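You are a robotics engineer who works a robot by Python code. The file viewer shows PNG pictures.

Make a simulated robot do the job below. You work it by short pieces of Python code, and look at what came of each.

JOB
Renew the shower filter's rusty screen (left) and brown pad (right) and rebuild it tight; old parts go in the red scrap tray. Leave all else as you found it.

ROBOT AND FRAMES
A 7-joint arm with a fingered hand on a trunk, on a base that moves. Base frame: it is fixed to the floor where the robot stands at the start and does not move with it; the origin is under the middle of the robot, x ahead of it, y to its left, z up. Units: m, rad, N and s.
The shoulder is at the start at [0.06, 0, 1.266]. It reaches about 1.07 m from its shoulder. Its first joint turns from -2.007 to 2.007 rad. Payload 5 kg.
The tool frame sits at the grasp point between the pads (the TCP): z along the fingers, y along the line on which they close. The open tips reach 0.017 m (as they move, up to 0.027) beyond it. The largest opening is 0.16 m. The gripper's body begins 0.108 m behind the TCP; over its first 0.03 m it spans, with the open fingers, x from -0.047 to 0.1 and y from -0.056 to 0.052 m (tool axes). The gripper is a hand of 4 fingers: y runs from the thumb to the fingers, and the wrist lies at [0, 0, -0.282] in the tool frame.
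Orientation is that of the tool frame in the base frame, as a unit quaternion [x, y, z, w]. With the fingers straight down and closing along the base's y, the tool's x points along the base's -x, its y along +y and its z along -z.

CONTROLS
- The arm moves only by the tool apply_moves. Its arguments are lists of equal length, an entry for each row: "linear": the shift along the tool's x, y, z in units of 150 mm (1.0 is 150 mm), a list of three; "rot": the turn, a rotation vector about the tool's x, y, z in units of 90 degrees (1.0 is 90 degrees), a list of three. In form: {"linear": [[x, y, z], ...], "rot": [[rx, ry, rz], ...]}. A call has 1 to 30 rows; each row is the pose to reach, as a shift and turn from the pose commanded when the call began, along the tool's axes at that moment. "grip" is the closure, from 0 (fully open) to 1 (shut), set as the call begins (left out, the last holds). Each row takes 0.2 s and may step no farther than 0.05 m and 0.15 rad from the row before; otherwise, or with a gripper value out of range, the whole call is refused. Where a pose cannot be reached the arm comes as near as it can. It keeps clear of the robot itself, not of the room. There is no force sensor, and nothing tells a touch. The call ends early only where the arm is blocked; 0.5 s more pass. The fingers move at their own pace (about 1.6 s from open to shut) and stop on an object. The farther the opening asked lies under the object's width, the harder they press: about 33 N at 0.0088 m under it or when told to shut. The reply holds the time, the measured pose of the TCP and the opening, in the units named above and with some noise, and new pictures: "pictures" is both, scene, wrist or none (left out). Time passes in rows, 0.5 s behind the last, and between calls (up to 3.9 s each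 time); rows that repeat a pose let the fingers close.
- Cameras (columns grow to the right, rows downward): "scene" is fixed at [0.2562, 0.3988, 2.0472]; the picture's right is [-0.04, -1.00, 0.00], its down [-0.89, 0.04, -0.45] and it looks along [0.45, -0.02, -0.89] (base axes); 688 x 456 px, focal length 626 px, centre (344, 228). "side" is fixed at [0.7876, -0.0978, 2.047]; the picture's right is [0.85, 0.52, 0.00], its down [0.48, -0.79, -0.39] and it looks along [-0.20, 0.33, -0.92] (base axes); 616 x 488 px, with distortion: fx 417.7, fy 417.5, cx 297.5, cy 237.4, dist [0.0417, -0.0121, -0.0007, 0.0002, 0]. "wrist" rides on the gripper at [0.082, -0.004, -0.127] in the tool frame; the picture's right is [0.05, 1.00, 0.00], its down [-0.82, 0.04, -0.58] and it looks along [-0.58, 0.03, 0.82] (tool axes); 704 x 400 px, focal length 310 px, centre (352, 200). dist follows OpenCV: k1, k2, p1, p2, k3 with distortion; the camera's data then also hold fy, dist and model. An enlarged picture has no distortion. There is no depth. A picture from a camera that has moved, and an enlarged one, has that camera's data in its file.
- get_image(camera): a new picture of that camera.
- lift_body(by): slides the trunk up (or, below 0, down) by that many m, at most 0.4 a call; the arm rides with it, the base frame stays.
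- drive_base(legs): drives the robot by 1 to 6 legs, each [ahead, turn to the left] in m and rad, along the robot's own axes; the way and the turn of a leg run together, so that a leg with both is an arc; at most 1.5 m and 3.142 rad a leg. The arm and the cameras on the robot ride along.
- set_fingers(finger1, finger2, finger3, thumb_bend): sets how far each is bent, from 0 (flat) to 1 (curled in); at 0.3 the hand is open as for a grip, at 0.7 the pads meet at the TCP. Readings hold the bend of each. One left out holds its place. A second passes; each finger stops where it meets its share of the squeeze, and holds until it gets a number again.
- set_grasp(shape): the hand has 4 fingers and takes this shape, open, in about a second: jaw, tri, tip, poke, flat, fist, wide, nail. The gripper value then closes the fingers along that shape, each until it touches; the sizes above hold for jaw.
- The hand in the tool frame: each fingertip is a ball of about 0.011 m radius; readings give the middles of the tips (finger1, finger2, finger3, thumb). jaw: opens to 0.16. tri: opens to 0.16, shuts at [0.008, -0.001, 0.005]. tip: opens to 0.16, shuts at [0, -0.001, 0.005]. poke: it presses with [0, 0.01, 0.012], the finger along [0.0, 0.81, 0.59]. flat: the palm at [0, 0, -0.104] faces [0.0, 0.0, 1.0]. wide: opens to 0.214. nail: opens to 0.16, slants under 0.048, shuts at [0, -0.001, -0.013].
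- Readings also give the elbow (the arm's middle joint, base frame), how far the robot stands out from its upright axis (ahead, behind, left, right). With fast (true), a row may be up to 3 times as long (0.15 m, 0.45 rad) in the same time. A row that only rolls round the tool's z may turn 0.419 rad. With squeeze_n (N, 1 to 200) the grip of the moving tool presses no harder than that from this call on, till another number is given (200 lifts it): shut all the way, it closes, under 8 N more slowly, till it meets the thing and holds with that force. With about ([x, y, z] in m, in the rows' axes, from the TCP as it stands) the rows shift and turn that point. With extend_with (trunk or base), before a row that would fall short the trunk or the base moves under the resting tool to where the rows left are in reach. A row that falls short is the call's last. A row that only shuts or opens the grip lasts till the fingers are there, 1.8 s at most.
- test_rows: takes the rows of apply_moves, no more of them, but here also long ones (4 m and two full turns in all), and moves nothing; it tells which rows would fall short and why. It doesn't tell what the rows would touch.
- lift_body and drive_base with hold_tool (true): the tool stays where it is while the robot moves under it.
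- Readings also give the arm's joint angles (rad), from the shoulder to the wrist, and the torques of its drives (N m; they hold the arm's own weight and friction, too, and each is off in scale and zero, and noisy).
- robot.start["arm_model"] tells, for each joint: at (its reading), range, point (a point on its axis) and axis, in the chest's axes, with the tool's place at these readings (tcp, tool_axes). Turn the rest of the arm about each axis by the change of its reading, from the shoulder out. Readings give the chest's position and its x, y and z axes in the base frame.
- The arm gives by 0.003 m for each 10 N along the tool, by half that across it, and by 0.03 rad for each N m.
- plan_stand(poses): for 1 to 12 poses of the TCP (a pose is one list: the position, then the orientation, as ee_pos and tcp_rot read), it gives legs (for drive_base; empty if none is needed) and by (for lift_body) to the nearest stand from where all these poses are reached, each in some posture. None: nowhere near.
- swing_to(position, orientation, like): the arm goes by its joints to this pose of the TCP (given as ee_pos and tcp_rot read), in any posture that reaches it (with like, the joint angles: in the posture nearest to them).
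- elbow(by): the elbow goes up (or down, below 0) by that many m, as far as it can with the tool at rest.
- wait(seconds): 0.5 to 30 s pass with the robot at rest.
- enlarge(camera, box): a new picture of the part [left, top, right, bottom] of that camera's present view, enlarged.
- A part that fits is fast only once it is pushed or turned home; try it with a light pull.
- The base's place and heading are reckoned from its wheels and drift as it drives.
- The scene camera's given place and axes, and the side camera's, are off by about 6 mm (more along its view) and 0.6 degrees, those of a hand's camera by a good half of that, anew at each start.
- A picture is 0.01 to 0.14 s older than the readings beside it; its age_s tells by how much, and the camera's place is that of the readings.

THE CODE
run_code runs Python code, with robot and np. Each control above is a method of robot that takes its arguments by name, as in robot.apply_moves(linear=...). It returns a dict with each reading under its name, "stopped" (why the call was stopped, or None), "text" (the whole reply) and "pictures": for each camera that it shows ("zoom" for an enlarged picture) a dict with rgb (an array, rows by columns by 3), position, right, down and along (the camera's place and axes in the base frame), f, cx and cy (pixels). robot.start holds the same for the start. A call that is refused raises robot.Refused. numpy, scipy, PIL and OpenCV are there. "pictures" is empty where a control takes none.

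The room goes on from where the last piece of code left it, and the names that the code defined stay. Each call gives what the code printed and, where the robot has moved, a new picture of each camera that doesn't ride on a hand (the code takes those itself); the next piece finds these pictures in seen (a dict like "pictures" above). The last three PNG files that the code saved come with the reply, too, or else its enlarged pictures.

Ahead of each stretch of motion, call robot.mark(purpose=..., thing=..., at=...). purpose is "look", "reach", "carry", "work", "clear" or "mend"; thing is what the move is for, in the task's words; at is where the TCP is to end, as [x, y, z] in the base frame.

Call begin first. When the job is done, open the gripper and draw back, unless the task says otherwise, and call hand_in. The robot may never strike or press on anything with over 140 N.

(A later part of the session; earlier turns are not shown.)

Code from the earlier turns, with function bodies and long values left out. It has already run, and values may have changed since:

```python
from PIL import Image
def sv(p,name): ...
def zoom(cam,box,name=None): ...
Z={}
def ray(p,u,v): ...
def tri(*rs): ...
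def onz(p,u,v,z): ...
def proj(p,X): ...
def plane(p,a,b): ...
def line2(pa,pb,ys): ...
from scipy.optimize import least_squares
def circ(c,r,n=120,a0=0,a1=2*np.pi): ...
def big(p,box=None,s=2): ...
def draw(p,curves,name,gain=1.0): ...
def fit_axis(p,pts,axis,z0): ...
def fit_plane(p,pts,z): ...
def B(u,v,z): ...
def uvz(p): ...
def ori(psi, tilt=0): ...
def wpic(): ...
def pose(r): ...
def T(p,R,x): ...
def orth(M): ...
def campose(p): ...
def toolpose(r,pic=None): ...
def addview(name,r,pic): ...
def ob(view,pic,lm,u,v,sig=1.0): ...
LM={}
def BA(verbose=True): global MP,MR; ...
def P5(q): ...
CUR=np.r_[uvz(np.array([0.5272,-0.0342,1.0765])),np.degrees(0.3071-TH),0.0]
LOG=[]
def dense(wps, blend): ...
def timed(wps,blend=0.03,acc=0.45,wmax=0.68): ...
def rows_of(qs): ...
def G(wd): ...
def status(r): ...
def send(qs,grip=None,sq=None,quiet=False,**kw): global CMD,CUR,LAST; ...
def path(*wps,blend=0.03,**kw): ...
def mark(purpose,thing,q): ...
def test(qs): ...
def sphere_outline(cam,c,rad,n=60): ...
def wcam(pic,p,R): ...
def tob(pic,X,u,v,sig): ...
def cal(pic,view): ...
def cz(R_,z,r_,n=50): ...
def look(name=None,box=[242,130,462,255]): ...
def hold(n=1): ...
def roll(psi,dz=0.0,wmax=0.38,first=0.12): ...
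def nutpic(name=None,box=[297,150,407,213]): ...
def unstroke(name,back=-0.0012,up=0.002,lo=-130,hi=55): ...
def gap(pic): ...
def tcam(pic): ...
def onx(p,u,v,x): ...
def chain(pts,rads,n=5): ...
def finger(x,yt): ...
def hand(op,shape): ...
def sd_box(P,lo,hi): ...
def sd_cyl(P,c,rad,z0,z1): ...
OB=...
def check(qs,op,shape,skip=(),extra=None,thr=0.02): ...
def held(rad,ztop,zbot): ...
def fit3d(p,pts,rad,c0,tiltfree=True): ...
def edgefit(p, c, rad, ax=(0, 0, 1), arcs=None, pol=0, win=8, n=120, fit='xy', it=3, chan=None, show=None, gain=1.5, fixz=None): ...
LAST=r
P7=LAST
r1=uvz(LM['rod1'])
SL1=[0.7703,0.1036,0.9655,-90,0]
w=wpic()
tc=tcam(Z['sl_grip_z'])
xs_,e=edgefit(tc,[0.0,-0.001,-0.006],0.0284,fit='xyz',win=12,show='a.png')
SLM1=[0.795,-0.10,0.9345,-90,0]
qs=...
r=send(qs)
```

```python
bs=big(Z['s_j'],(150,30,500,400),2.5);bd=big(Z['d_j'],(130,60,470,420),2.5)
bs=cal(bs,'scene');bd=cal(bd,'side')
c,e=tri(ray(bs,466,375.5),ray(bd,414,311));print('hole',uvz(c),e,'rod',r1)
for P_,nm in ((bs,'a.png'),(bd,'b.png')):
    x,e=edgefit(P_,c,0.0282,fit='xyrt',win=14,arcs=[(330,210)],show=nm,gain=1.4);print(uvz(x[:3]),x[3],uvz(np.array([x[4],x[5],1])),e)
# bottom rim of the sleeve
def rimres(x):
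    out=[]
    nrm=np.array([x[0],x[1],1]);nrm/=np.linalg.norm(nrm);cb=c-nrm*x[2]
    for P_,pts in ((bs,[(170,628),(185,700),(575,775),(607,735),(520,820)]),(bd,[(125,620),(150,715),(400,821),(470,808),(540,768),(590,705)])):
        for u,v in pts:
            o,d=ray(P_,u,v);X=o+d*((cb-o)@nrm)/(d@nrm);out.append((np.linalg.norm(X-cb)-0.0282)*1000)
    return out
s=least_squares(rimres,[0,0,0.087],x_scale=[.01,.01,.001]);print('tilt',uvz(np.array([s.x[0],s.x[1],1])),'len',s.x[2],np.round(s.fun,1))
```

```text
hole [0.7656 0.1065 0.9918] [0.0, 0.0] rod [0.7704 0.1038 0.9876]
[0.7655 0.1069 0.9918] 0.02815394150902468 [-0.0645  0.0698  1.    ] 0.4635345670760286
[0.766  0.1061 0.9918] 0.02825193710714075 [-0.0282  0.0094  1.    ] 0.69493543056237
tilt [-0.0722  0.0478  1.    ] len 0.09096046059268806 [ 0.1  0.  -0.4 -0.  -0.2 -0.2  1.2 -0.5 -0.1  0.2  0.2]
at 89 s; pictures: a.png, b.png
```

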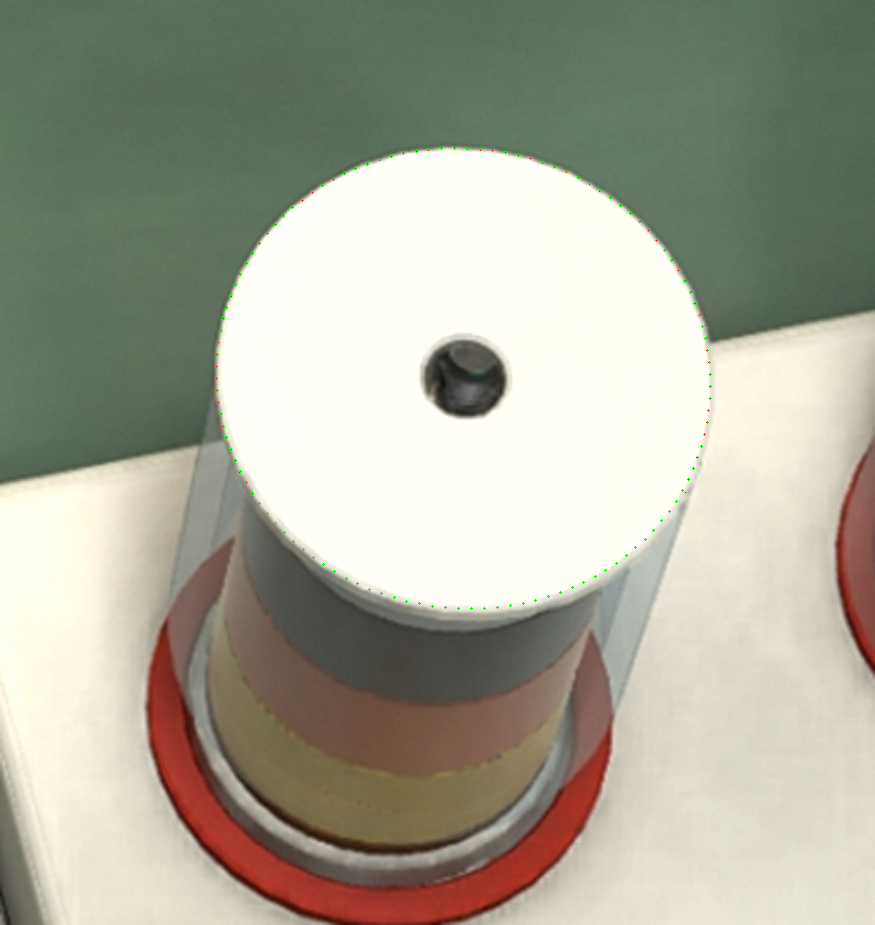

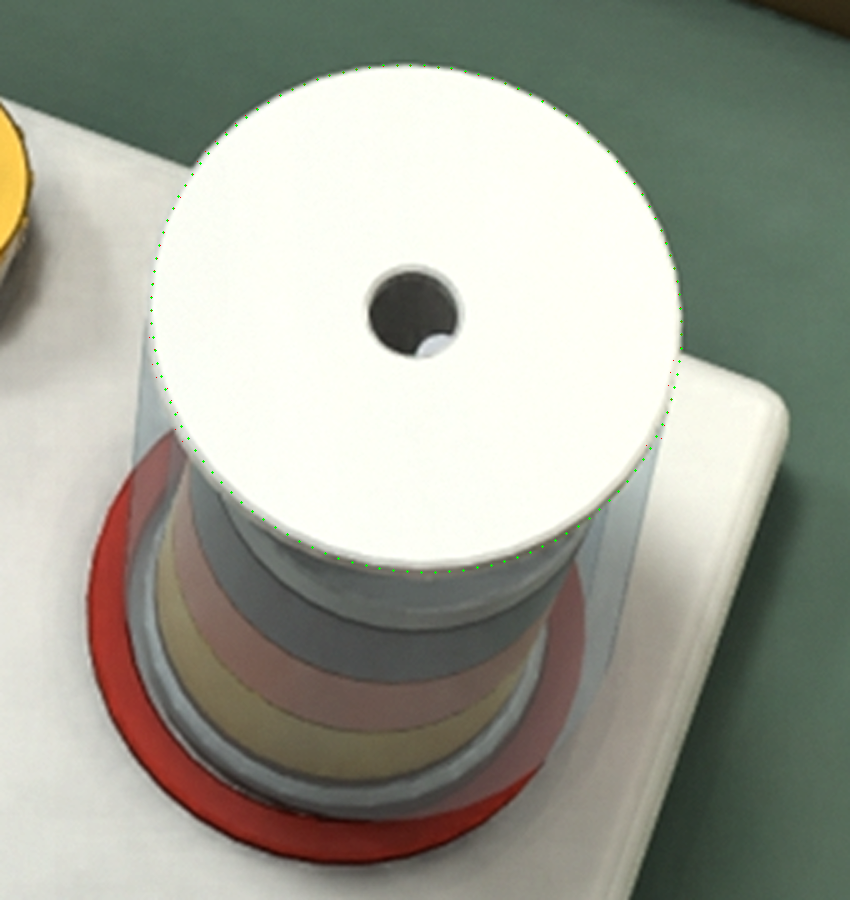

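```python
SL1b=[0.7685,0.105,0.967,-90,0]
OB['col1']=('c',[0.7675,0.1055],0.0305,0.88,0.992)
qs=path(([0.785,-0.095,1.035,-90,0],0.2,0.04),([0.7675,0.1055,1.04,-90,0],0.2,0.03),(SL1b,0.08))
check(qs,0.08,'jaw')
mark('mend','sleeve of the left filter column',SL1b)
r=send(qs,grip=G(0.08))
r=send(hold(2),grip=1.0,sq=25);print(r['fingertips'],r['bend'])
w=wpic();sv(big(w,(180,40,530,330),3),'a.png')
zoom('scene',[380,190,500,290],'b.png');
```

```text
clear mm {'col1': (8.5, [0.0, -0.052, 0.004])}
t 91.7 uvz [0.7678 0.1049 0.9652] err mm [-0.7 -0.1 -1.8] rot err mrad [2. 1. 1.] w 0.0797 stop None
   j [0.002, 0.572, -0.002, 1.695, -0.267, 1.021, -0.145] tq [-0.67, -26.91, -0.6, -10.53, 0.08, -0.09, -0.04] elbow [0.445 0.062 1.472] tips [-0.0003, 0.0501, 0.0059] [0.0001, -0.0535, 0.004]
t 93.6 uvz [0.7677 0.105  0.9655] err mm [-0.8 -0.  -1.5] rot err mrad [2. 1. 1.] w 0.0429 stop None
   j [0.002, 0.572, -0.002, 1.696, -0.267, 1.019, -0.143] tq [-0.35, -26.99, -0.9, -10.87, -0.03, 0.01, -0.07] elbow [0.445 0.062 1.472] tips [0.0004, 0.0386, 0.0068] [-0.0004, -0.0398, 0.0046]
[[0.0307, 0.0217, 0.0068], [0.0004, 0.0386, 0.0068], [-0.0304, 0.024, 0.0065], [-0.0004, -0.0398, 0.0046]] [0.64, 0.56, 0.63, 0.57]
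at 94 s; pictures: scene, side, a.png, b.png
```

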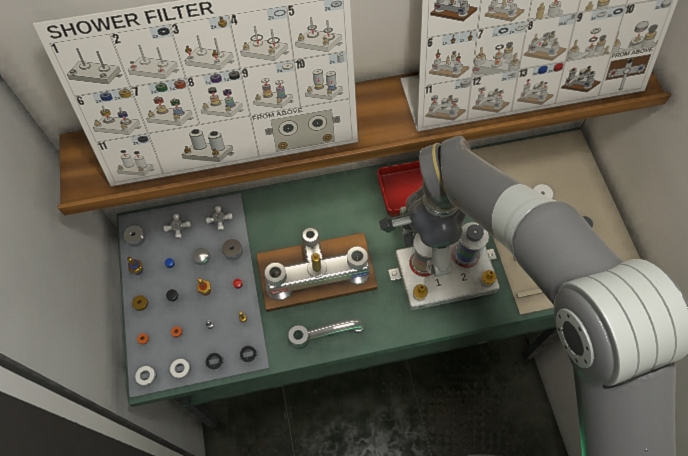

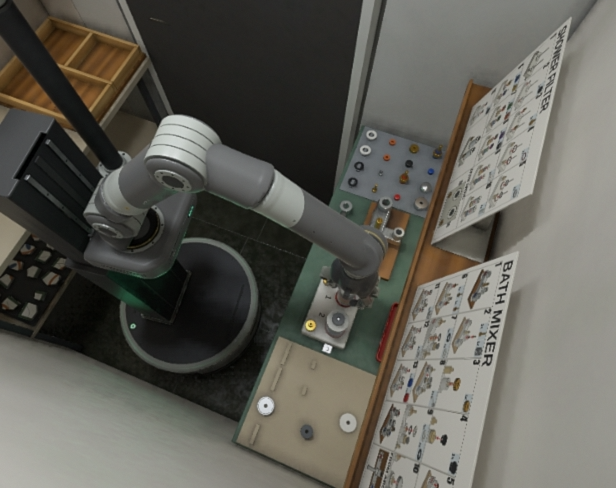

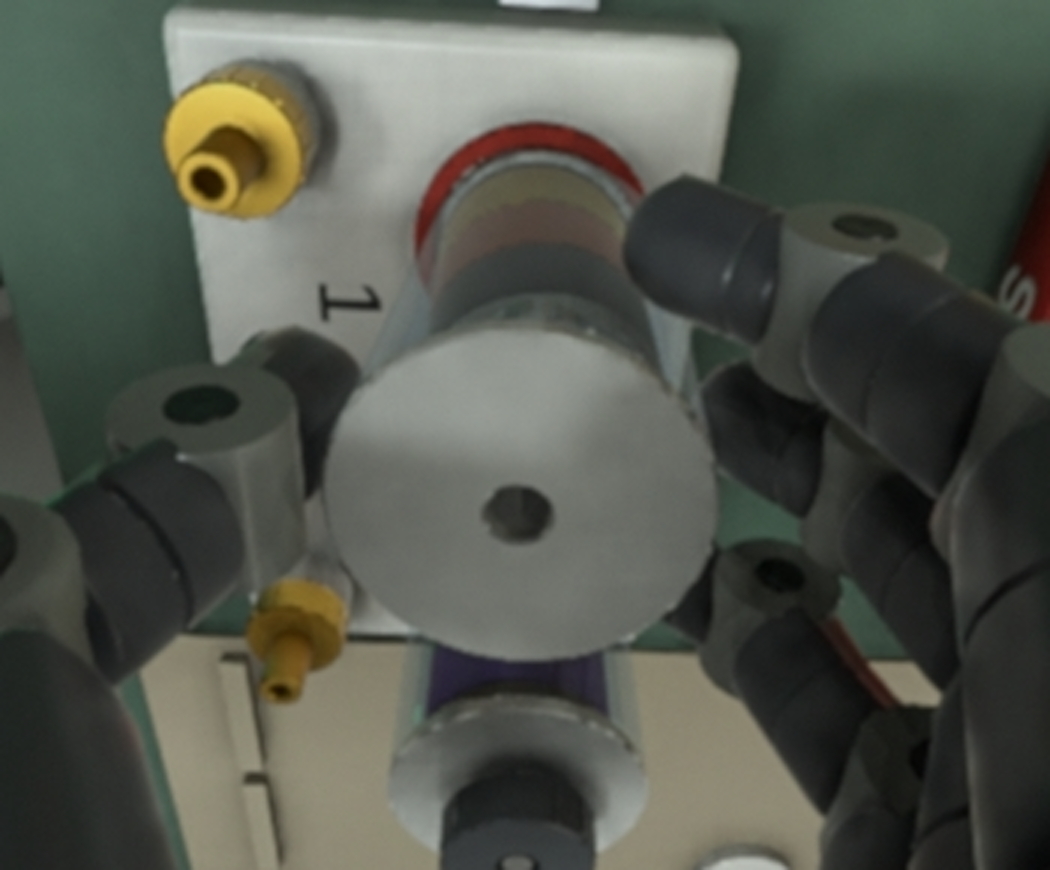

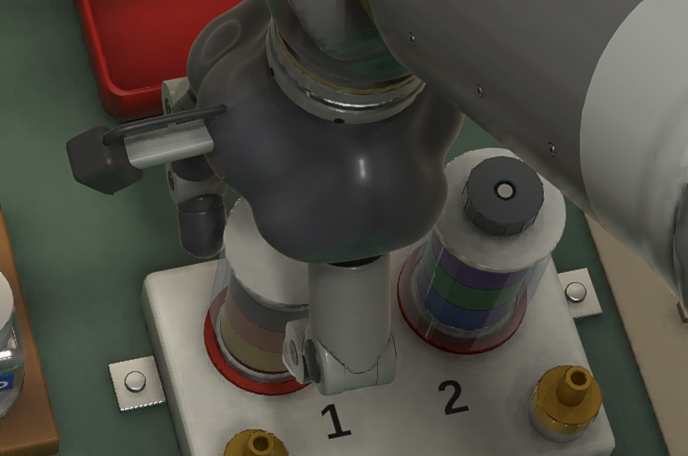

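```python
def lid(z0,show=None,box=[262,135,442,285],rad=0.0282,arcs=None):
    pic=zoom('wrist',box);tc=tcam(pic)
    x,e=edgefit(tc,[0.001,-0.001,z0],rad,fit='xyz',win=22,pol=0,arcs=arcs)
    x,e=edgefit(tc,x[:3],rad,fit='xyzt',win=6,show=show,gain=1.5,arcs=arcs);print('lid in tool',x,round(e,2));return x,pic
x0,_=lid(-0.026,'a.png')
r=send(path(([0.770,0.104,1.002,-90,0],0.05)));print(r['fingertips'],r['bend'])
x1,_=lid(x0[2],'b.png')
zoom('scene',[380,190,500,290],'c.png');
```

```text
lid in tool [ 0.002  -0.0019 -0.025   0.0282 -0.0582  0.0787] 0.47
t 95.1 uvz [0.77   0.1032 1.0011] err mm [ 0.  -0.8 -0.9] rot err mrad [ 1. -2.  1.] w 0.0347 stop None
   j [0.0, 0.527, -0.005, 1.667, -0.293, 1.107, -0.173] tq [-1.48, -25.87, -0.46, -11.21, 0.28, 0.23, -0.01] elbow [0.429 0.057 1.481] tips [-0.0003, 0.0329, 0.0069] [-0.0003, -0.0343, 0.0022]
[[0.0302, 0.0189, 0.0044], [-0.0003, 0.0329, 0.0069], [-0.0302, 0.0118, 0.0061], [-0.0003, -0.0343, 0.0022]] [0.66, 0.58, 0.7, 0.58]
lid in tool [-0.0014 -0.002  -0.0194  0.0282 -0.0118  0.0042] 2.02
at 95 s; pictures: scene, side, a.png, b.png, c.png
```

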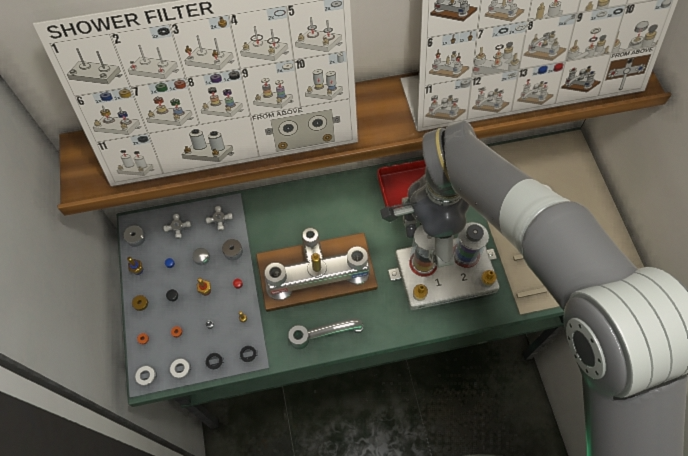

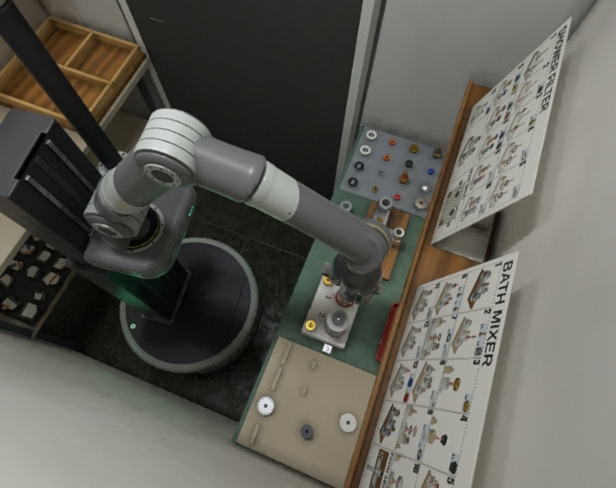

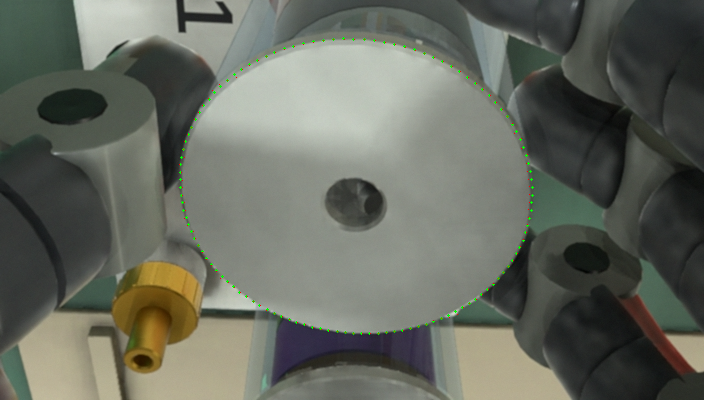

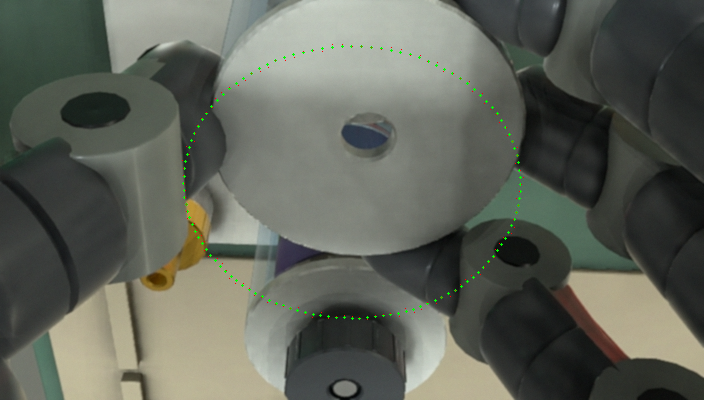

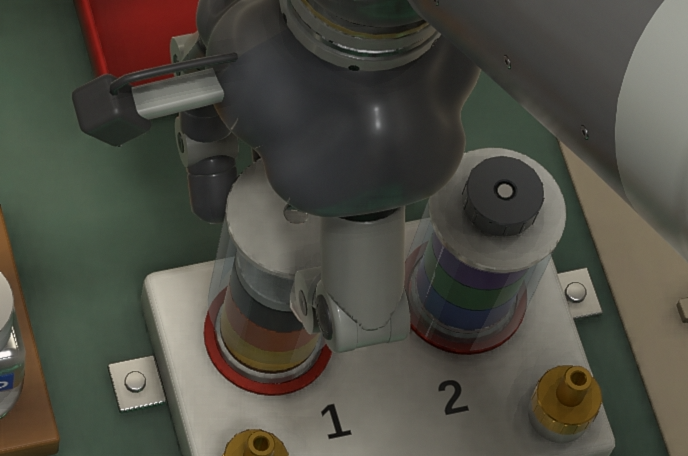

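```python
pic=zoom('wrist',[252,40,462,250]);tc=tcam(pic)
c0=onz(tcam(_),368,135,0.003);print(c0)
x,e=edgefit(tc,c0,0.0282,fit='xyz',win=16);x,e=edgefit(tc,x[:3],0.0282,fit='xyzt',win=6,show='a.png');print(x,e)
p,R=toolpose(LAST,pic);print('world',uvz(T(p,R,x[:3])),uvz(R.apply([-x[4],-x[5],-1])))
sv(big(pic,(150,0,560,400),2.5),'b.png')
s_=zoom('scene',[400,215,470,285]);Image.fromarray(np.clip(big(s_,(120,20,500,420),2.5)['rgb']*1.6,0,255).astype(np.uint8)).save('c.png')
```

```text
[-0.0032  0.0011  0.003 ]
[ 0.0016  0.0006 -0.0046  0.0282 -0.0301 -0.0282] 0.5038225668521089
world [0.7701 0.1051 1.0058] [0.0271 0.0261 1.0001]
at 95 s; pictures: a.png, b.png, c.png
```

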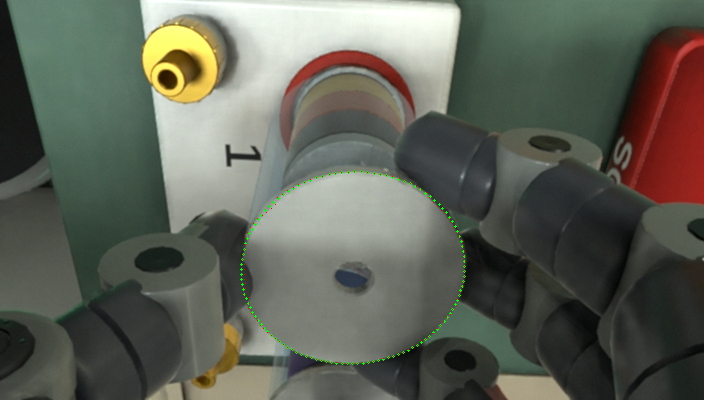

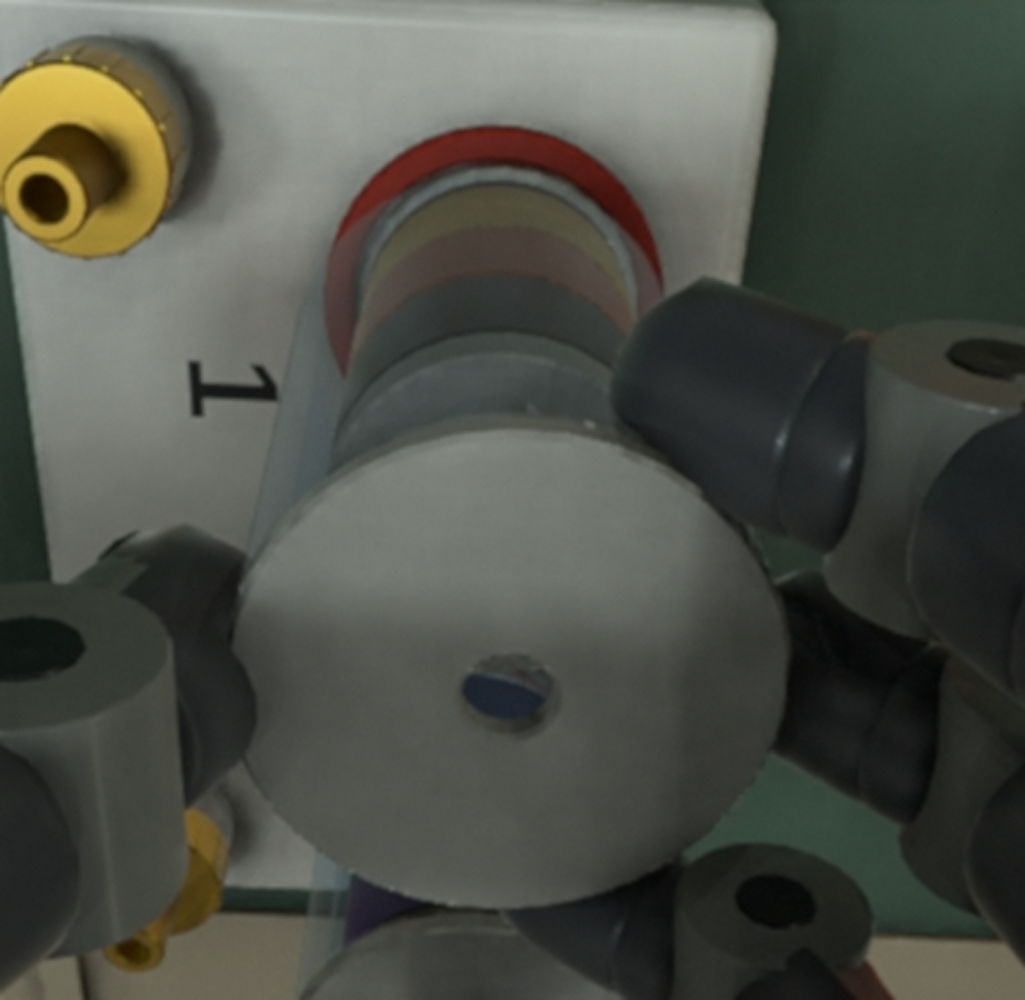

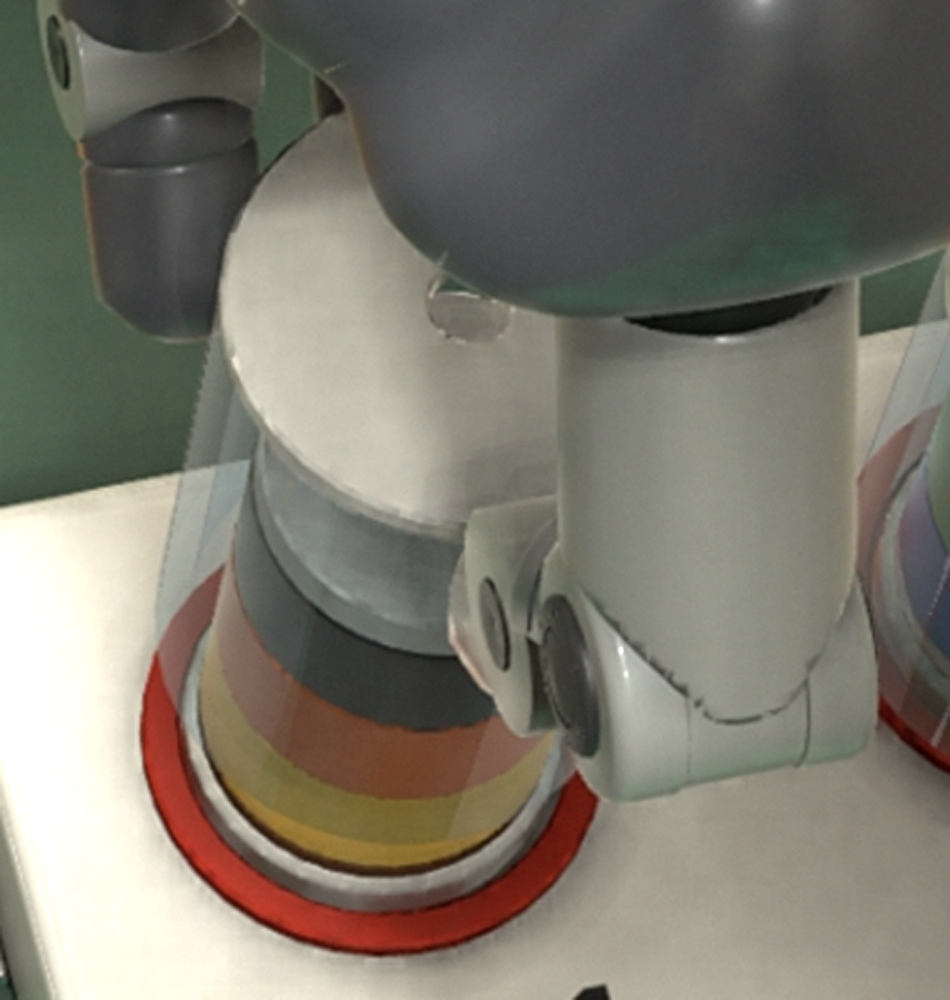

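```python
cL=T(p,R,x[:3]);bs=cal(big(s_,(120,20,500,420),2.5),'scene');bw=wcam(big(pic,(150,0,560,400),2.5),p,R)
xs2,e=edgefit(bs,cL,0.0282,fit='xy',win=14,arcs=[(130,260)]);print('lid by scene',uvz(xs2[:3]),e)
def rimres(x):
    out=[]
    nrm=np.array([x[0],x[1],1]);nrm/=np.linalg.norm(nrm);cb=cL-nrm*x[2]
    for P_,pts in ((bs,[(155,650),(178,735),(260,820),(350,843),(450,840)]),(bw,[(335,245),(365,208),(640,245),(655,280),(300,310)])):
        for u,v in pts:
            o,d=ray(P_,u,v);X=o+d*((cb-o)@nrm)/(d@nrm);out.append((np.linalg.norm(X-cb)-0.0282)*1000)
    return out
s=least_squares(rimres,[0,0,0.087],x_scale=[.01,.01,.001]);nrm=np.array([s.x[0],s.x[1],1]);print('tilt',uvz(nrm),'len',s.x[2],np.round(s.fun,1),'bottom',uvz(cL-nrm*s.x[2]))
tc=tcam(big(pic,(150,0,560,400),2.5))
draw(tc,[sphere_outline(tc,np.array(f),0.011) for f in LAST['fingertips']],'a.png',1.6)
for c_,r_ in LOG[-6:]: print(r_['time_s'],r_['joint torques'],r_['grip_width'])
print(LAST['text'])
d_=zoom('side',[315,262,385,325],'b.png')
```

```text
lid by scene [0.771  0.1054 1.0058] 1.4196951392363961
tilt [ 0.0292 -0.0206  1.    ] len 0.0869520684787469 [-0.4  0.4  1.  -0.4 -0.7 -0.5  0.2  0.  -0.6 -0.1] bottom [0.7676 0.1069 0.9189]
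82.6 [0.39, -26.09, -0.69, -10.75, 0.07, -0.1, -0.12] 0.0861
84.5 [-0.29, -26.46, -0.12, -11.13, 0.04, -0.1, -0.06] 0.0441
88.7 [-0.41, -29.12, -0.9, -10.87, 0.13, 0.01, -0.09] 0.0001
91.7 [-0.67, -26.91, -0.6, -10.53, 0.08, -0.09, -0.04] 0.0797
93.6 [-0.35, -26.99, -0.9, -10.87, -0.03, 0.01, -0.07] 0.0429
95.1 [-1.48, -25.87, -0.46, -11.21, 0.28, 0.23, -0.01] 0.0347
time_s: 95.1
ee_pos: [0.7408, 0.234, 1.0011]
tcp_rot: [0.643, 0.766, 0.001, 0.0]
grip_width: 0.0347
shape: jaw
bend: [0.66, 0.58, 0.7, 0.58]
fingertips: [[0.0302, 0.0189, 0.0044], [-0.0003, 0.0329, 0.0069], [-0.0302, 0.0118, 0.0061], [-0.0003, -0.0343, 0.0022]]
joint angles: [0.0, 0.527, -0.005, 1.667, -0.293, 1.107, -0.173]
joint torques: [-1.48, -25.87, -0.46, -11.21, 0.28, 0.23, -0.01]
elbow: [0.4128, 0.1304, 1.481]
joints allow a turn about the tool's z of: [4.887, -3.142]
trunk travel left (down, up): [-0.775, 0.215]
robot x, y, heading: [0.1388, 0.0467, 0.302]
stands out: [0.713, 0.302, 0.345, 0.345]
chest position: [0.1381, 0.044, 1.1649]
chest axes: [[0.9533, 0.3021, -0.0002], [-0.3021, 0.9533, 0.0001], [0.0003, 0.0, 1.0]]
at 95 s; pictures: a.png, b.png
```

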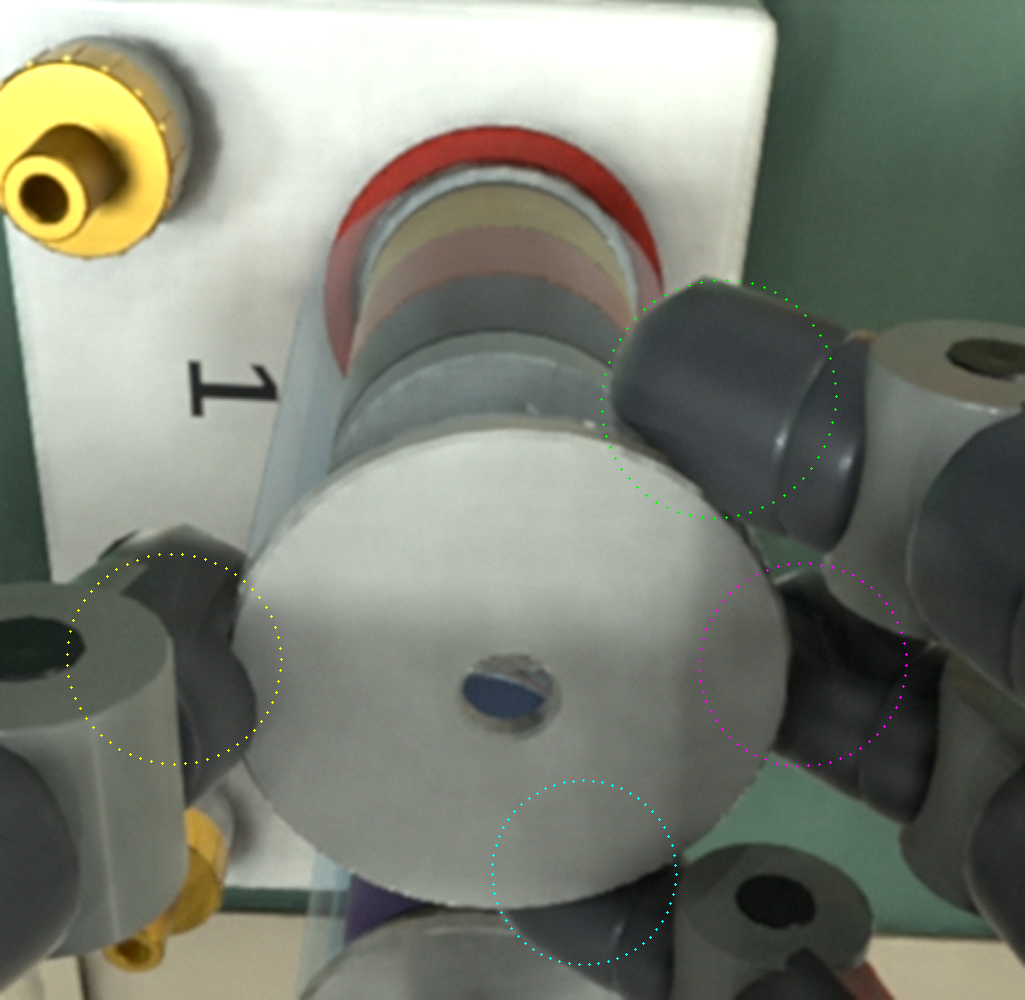

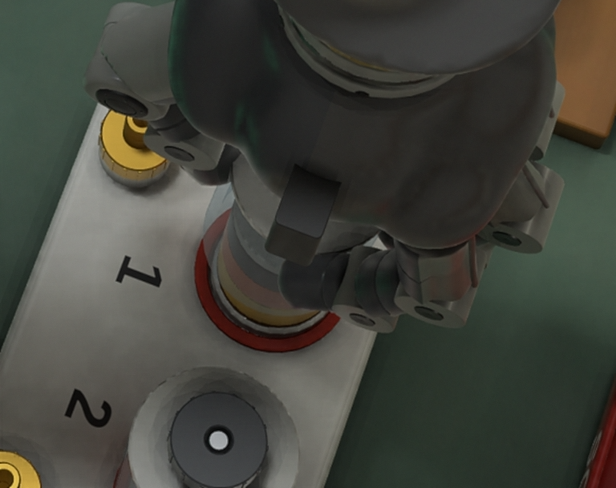

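```python
def lid(c0,show=None,box=[252,90,462,270],rad=0.0282,arcs=None):
    pic=zoom('wrist',box);tc=tcam(pic)
    x,e=edgefit(tc,c0,rad,fit='xyz',win=16,pol=0,arcs=arcs)
    x,e=edgefit(tc,x[:3],rad,fit='xyzt',win=6,show=show,gain=1.5,arcs=arcs);print('lid in tool',x,round(e,2));return x,pic
r=send(path(([0.7725,0.1018,1.008,-90,0],0.03,0.003),([0.7725,0.1018,1.037,-90,0],0.04)));print(r['fingertips'],r['bend'])
x1,_=lid(x[:3],'a.png')
s_=zoom('scene',[390,195,480,285]);Image.fromarray(np.clip(big(s_,(120,20,560,420),2)['rgb']*1.6,0,255).astype(np.uint8)).save('b.png')
```

```text
t 96.7 uvz [0.7718 0.1014 1.0375] err mm [-0.7 -0.4  0.5] rot err mrad [ 1. -2.  1.] w 0.0338 stop None
   j [0.002, 0.49, -0.007, 1.625, -0.323, 1.204, -0.208] tq [-0.83, -25.61, -0.59, -12.15, -0.06, 0.13, -0.06] elbow [0.418 0.056 1.487] tips [0.0004, 0.0329, 0.0059] [-0.0003, -0.0343, 0.0022]
[[0.031, 0.018, 0.0062], [0.0004, 0.0329, 0.0059], [-0.0297, 0.0101, 0.0076], [-0.0003, -0.0343, 0.0022]] [0.66, 0.59, 0.7, 0.58]
lid in tool [ 0.0019  0.0003 -0.005   0.0282 -0.0166 -0.0242] 0.62
at 97 s; pictures: scene, side, a.png, b.png
```

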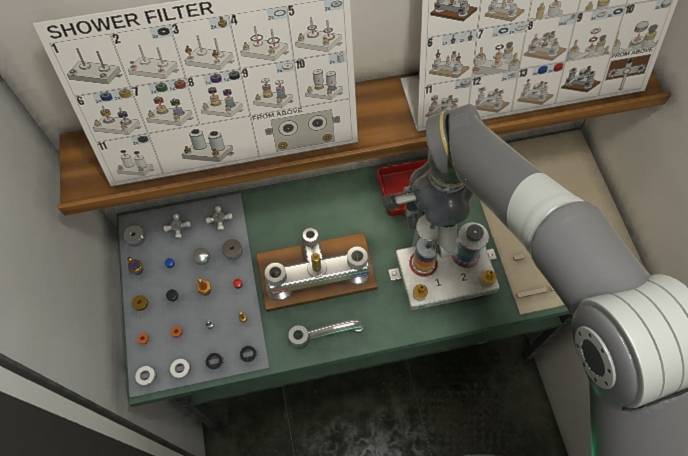

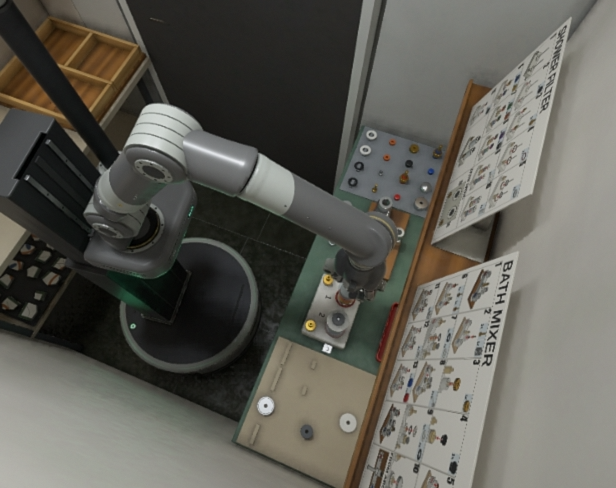

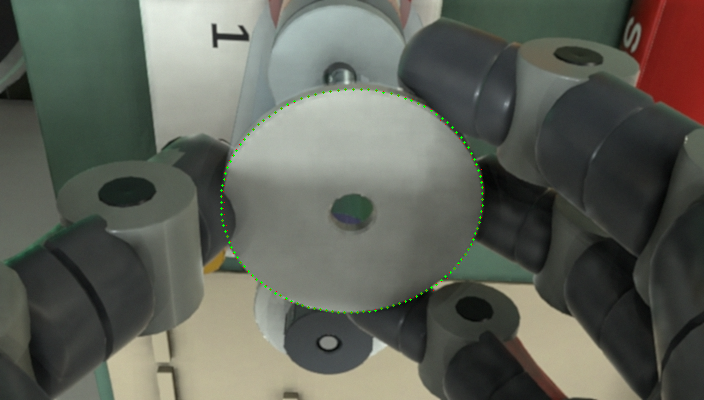

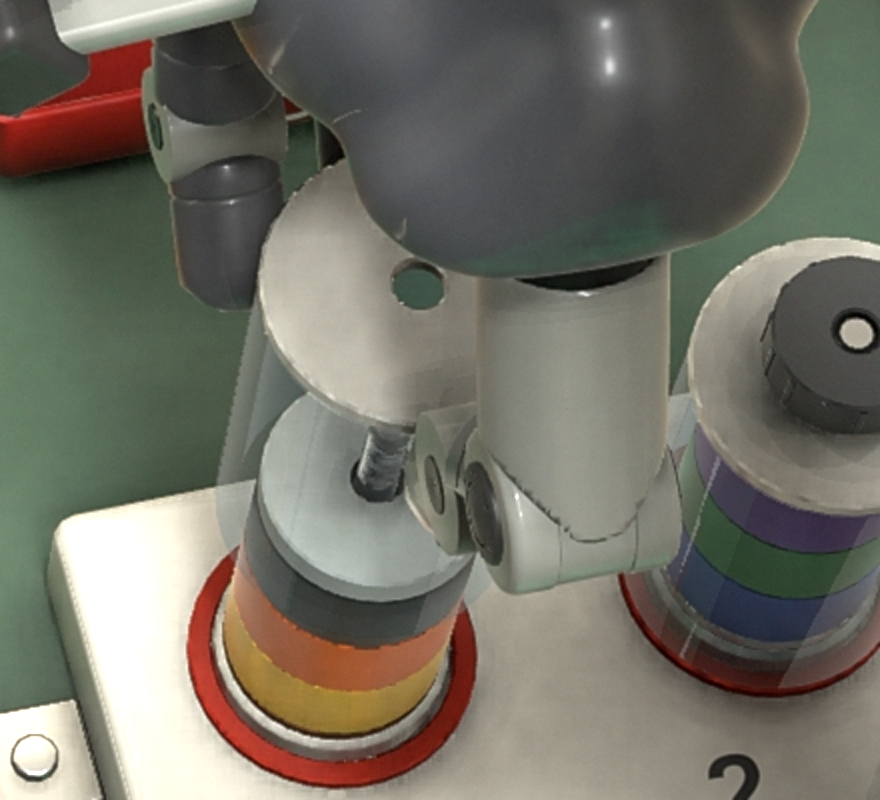

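```python
OB['col1']=('c',r1,0.022,0.88,0.9665)
qs=path(([CUR[0],CUR[1],1.093,-90,0],0.07,0.012),([0.775,-0.09,1.093,-90,0],0.15,0.045),([0.797,-0.10,1.0,-90,0],0.12,0.03),([0.797,-0.10,0.946,-90,0],0.08),acc=0.3)
check(qs,0.045,'jaw',skip=('col1',),extra=held(0.0285,0,0.083));print(len(qs))
mark('carry','sleeve of the left filter column',SLM1)
r=send(qs);print(r['fingertips'])
x1,_=lid(x1[:3],'a.png')
Z['s_c1']=zoom('scene',[395,190,575,290],'b.png')
s_=zoom('scene',[485,190,555,260]);Image.fromarray(np.clip(big(s_,(120,20,560,440),2)['rgb']*1.8,0,255).astype(np.uint8)).save('c.png')
```

```text
clear mm {'mat': (11.0, [0.028, 0.0, 0.083]), 'rs1': (13.6, [-0.0, -0.028, 0.083])}
19
t 101.0 uvz [ 0.7956 -0.1006  0.9441] err mm [-1.4 -0.6 -1.9] rot err mrad [2. 1. 1.] w 0.0333 stop None
   j [0.3, 0.686, -0.068, 1.562, -0.222, 1.049, -0.538] tq [-0.19, -29.31, -1.46, -10.74, 0.07, 0.0, -0.07] elbow [ 0.475 -0.021  1.44 ] tips [0.0004, 0.0329, 0.0059] [-0.0007, -0.035, 0.0046]
[[0.031, 0.018, 0.0062], [0.0004, 0.0329, 0.0059], [-0.0299, 0.0091, 0.0063], [-0.0007, -0.035, 0.0046]]
lid in tool [ 0.0021 -0.0006 -0.0045  0.0282 -0.0442  0.0024] 0.98
at 101 s; pictures: scene, side, a.png, b.png, c.png
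```

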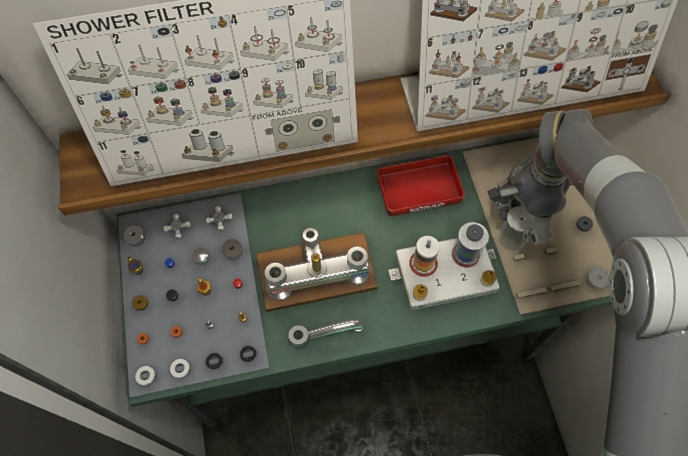

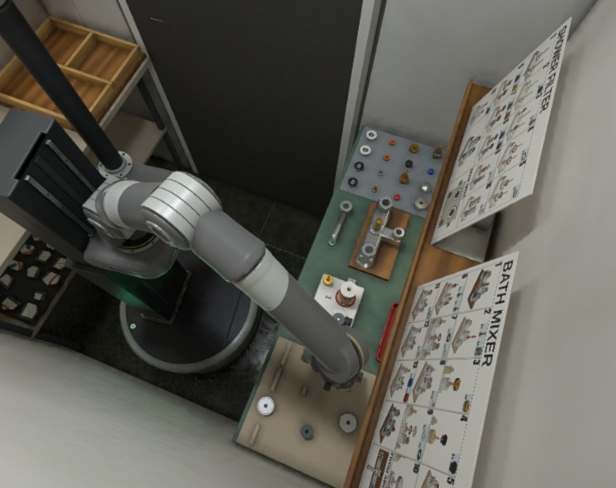

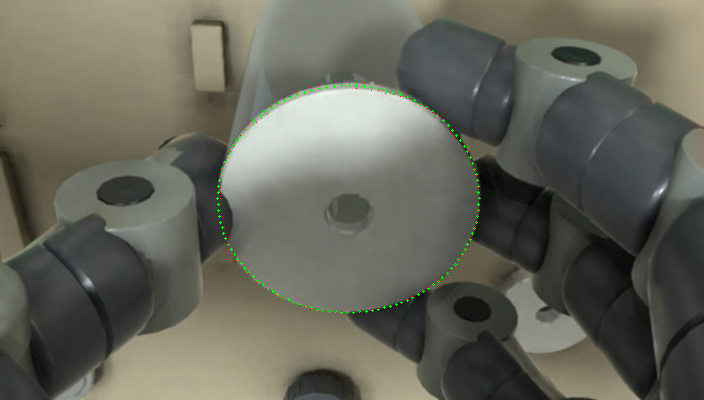

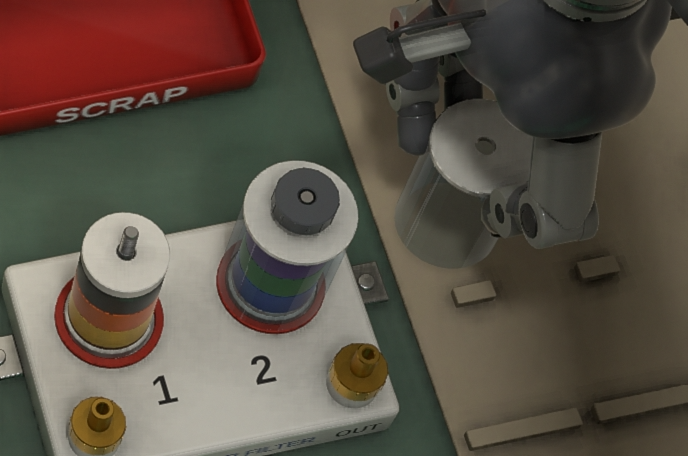

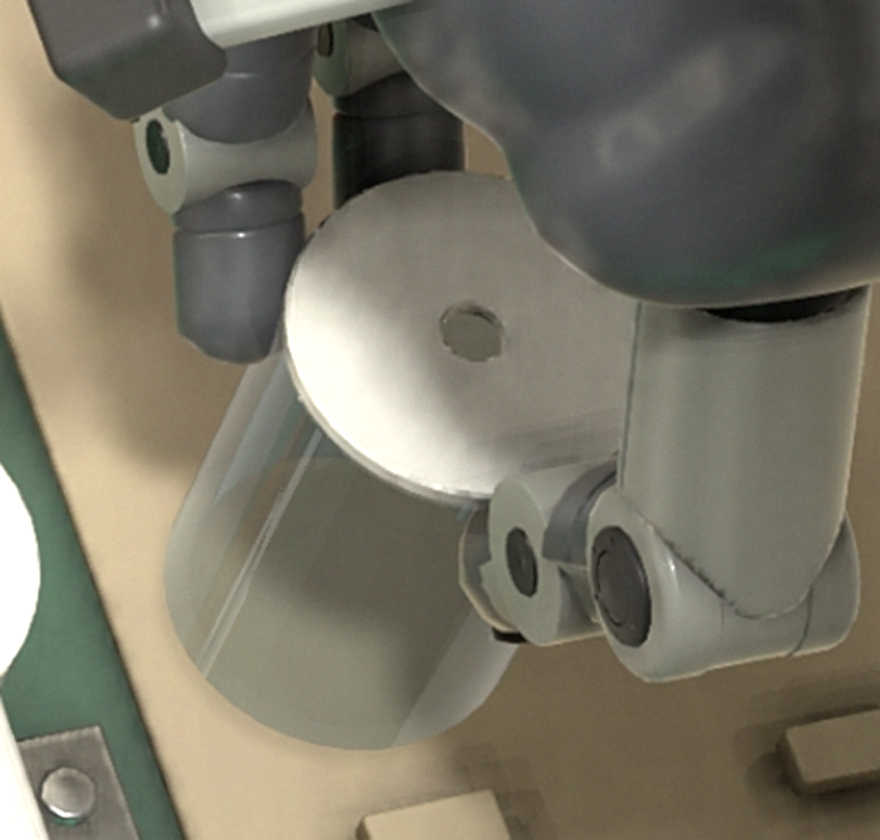

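```python
SLM1=[0.797,-0.10,0.937,-90,0]
r=send(path((SLM1,0.04)))
mark('clear','sleeve of the left filter column',[0.797,-0.10,0.99])
r=send(hold(1),grip=G(0.074));print(r['fingertips'])
xl,pic=lid(x1[:3],'a.png');p,R=toolpose(LAST,pic);SLV1=uvz(T(p,R,xl[:3]));print('sleeve 1 top at',SLV1)
OB['slv1']=('c',SLV1,0.0285,0.85,0.941)
hov=[0.7704,0.1038,1.02,-90,0]
qs=path(([0.797,-0.10,0.99,-90,0],0.12,0.02),([0.785,-0.07,1.03,-90,0],0.2,0.03),([0.7704,0.08,1.03,-90,0],0.2,0.02),(hov,0.1))
check(qs,0.074,'jaw')
mark('reach','white pad of the left filter column',[0.7704,0.1038,0.969])
r=send(qs)
Z['w8']=zoom('wrist',[272,75,442,190],'b.png');P8=r
zoom('side',[240,335,380,450],'c.png');
```

```text
t 101.6 uvz [ 0.7968 -0.1007  0.9362] err mm [-0.2 -0.7 -0.8] rot err mrad [ 1. -2.  1.] w 0.0332 stop None
   j [0.302, 0.696, -0.066, 1.564, -0.216, 1.03, -0.532] tq [-0.61, -28.84, -1.09, -10.16, 0.18, -0.02, 0.01] elbow [ 0.478 -0.019  1.439] tips [0.0004, 0.0329, 0.0059] [-0.0007, -0.035, 0.0046]
t 103.2 uvz [ 0.796  -0.0995  0.9352] err mm [-1.   0.5 -1.8] rot err mrad [2. 1. 1.] w 0.0747 stop None
   j [0.302, 0.698, -0.066, 1.564, -0.216, 1.03, -0.532] tq [-0.95, -29.2, -0.94, -10.84, 0.04, 0.04, -0.05] elbow [ 0.478 -0.019  1.439] tips [-0.0006, 0.048, 0.006] [0.0004, -0.0504, 0.0031]
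[[0.0302, 0.0479, 0.0071], [-0.0006, 0.048, 0.006], [-0.0301, 0.0468, 0.0065], [0.0004, -0.0504, 0.0031]]
lid in tool [ 0.0035 -0.0024 -0.0059  0.0282 -0.0553 -0.0015] 0.31
sleeve 1 top at [ 0.7935 -0.0966  0.9416]
clear mm {'slv1': (5.1, [0.0, -0.049, 0.004])}
t 105.6 uvz [0.7719 0.1038 1.0204] err mm [1.5 0.  0.4] rot err mrad [-1.  2.  1.] w 0.0739 stop None
   j [-0.019, 0.508, -0.03, 1.642, -0.298, 1.161, -0.199] tq [0.12, -26.23, -0.58, -11.12, 0.06, -0.08, -0.08] elbow [0.423 0.062 1.485] tips [-0.0006, 0.048, 0.006] [0.0004, -0.0504, 0.0031]
at 106 s; pictures: scene, side, a.png, b.png, c.png
```

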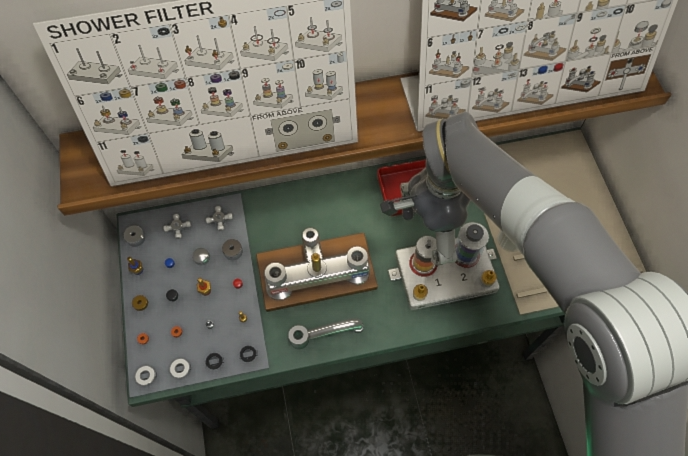

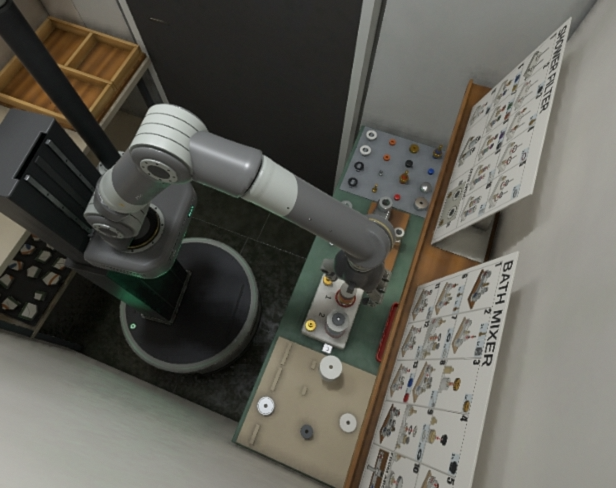

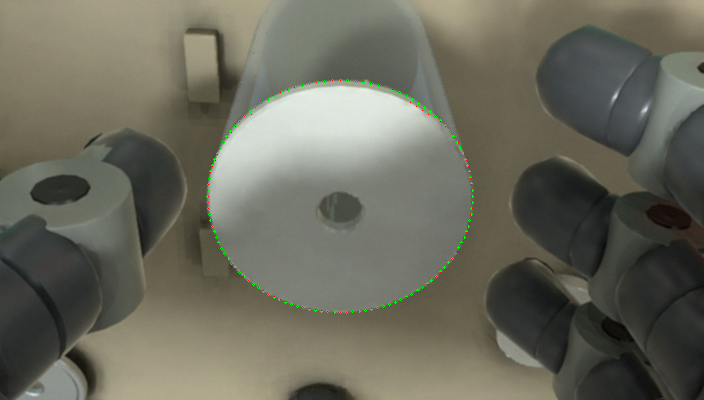

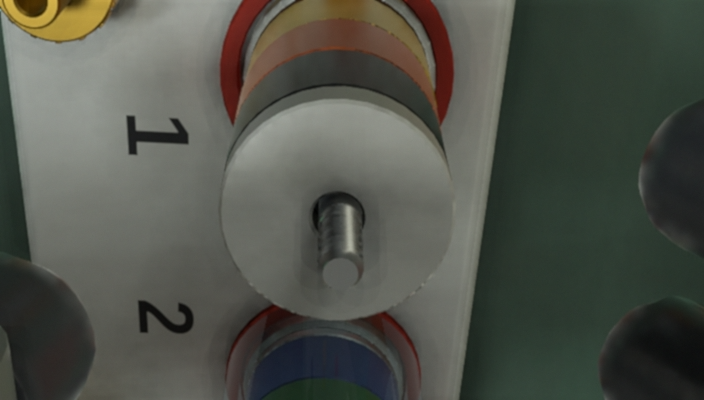

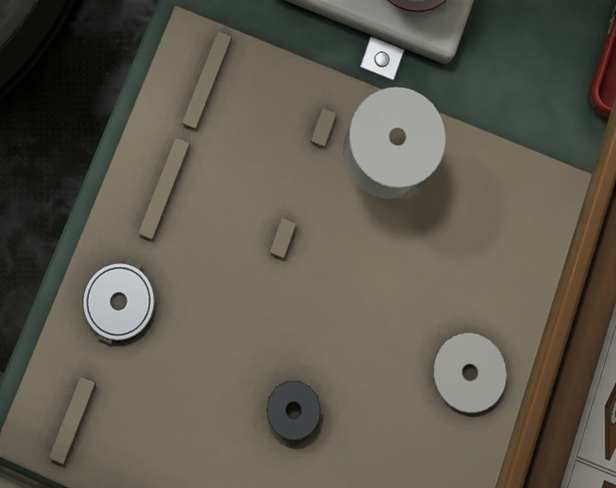

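```python
p,R=toolpose(P8,Z['w8']);wc=wcam(Z['w8'],p,R);sc=cal(Z['s_c1'],'scene')
print('rod by wrist',uvz(onz(wc,340.5,273,0.9876)))
xa,e=edgefit(sc,[*LM['rod1'][:2],0.9665],0.0215,fit='xyr',win=5,arcs=[(330,210)],show='a.png');print(uvz(xa[:3]),xa[3],e)
xb,e=edgefit(wc,[*LM['rod1'][:2],0.9665],0.0215,fit='xyr',win=6,show='b.png');print(uvz(xb[:3]),xb[3],e)
c,e=tri(ray(sc,*proj(sc,xa[:3])),ray(wc,*proj(wc,xb[:3])));print('pad top',uvz(c),e)
for n,pts,z in [('pad bottom',[(250,123),(290,94),(338,85),(390,96),(425,126)],0.958),('black/orange',[(240,105),(280,61),(338,47),(395,63),(435,110)],0.936),('orange/yellow',[(250,60),(290,26),(340,18),(390,30),(428,70)],0.914)]:
    P=np.array([onz(wc,u,v,z) for u,v in pts])
    s=least_squares(lambda x:[np.linalg.norm(onz(wc,u,v,x[0])[:2]-c[:2])-0.0215 for u,v in pts],[z]);print(n,s.x,np.round(s.fun*1000,1))
Dm=cal(zoom('side',[240,335,380,450]),'side');print('sleeve',uvz(onz(Dm,397.5,136,0.9405)),'nut',uvz(onz(Dm,293.5,410,0.868)))
```

```text
rod by wrist [0.7704 0.1039 0.9876]
[0.7694 0.1044 0.9665] 0.02162072305131077 0.23623074363979996
[0.7698 0.1046 0.9665] 0.021690960452255072 0.51391458331566
pad top [0.7699 0.1041 0.9655] [0.0, 0.0]
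pad bottom [0.9566] [ 0.1  0.1 -0.1  0.1 -0.2]
black/orange [0.9324] [ 0.7  0.3 -0.3 -0.1  0.2]
orange/yellow [0.9094] [ 1.2  0.2 -0.7 -0.   0.7]
sleeve [ 0.7938 -0.0969  0.9405] nut [ 0.7921 -0.2585  0.868 ]
at 106 s; pictures: a.png, b.png
```

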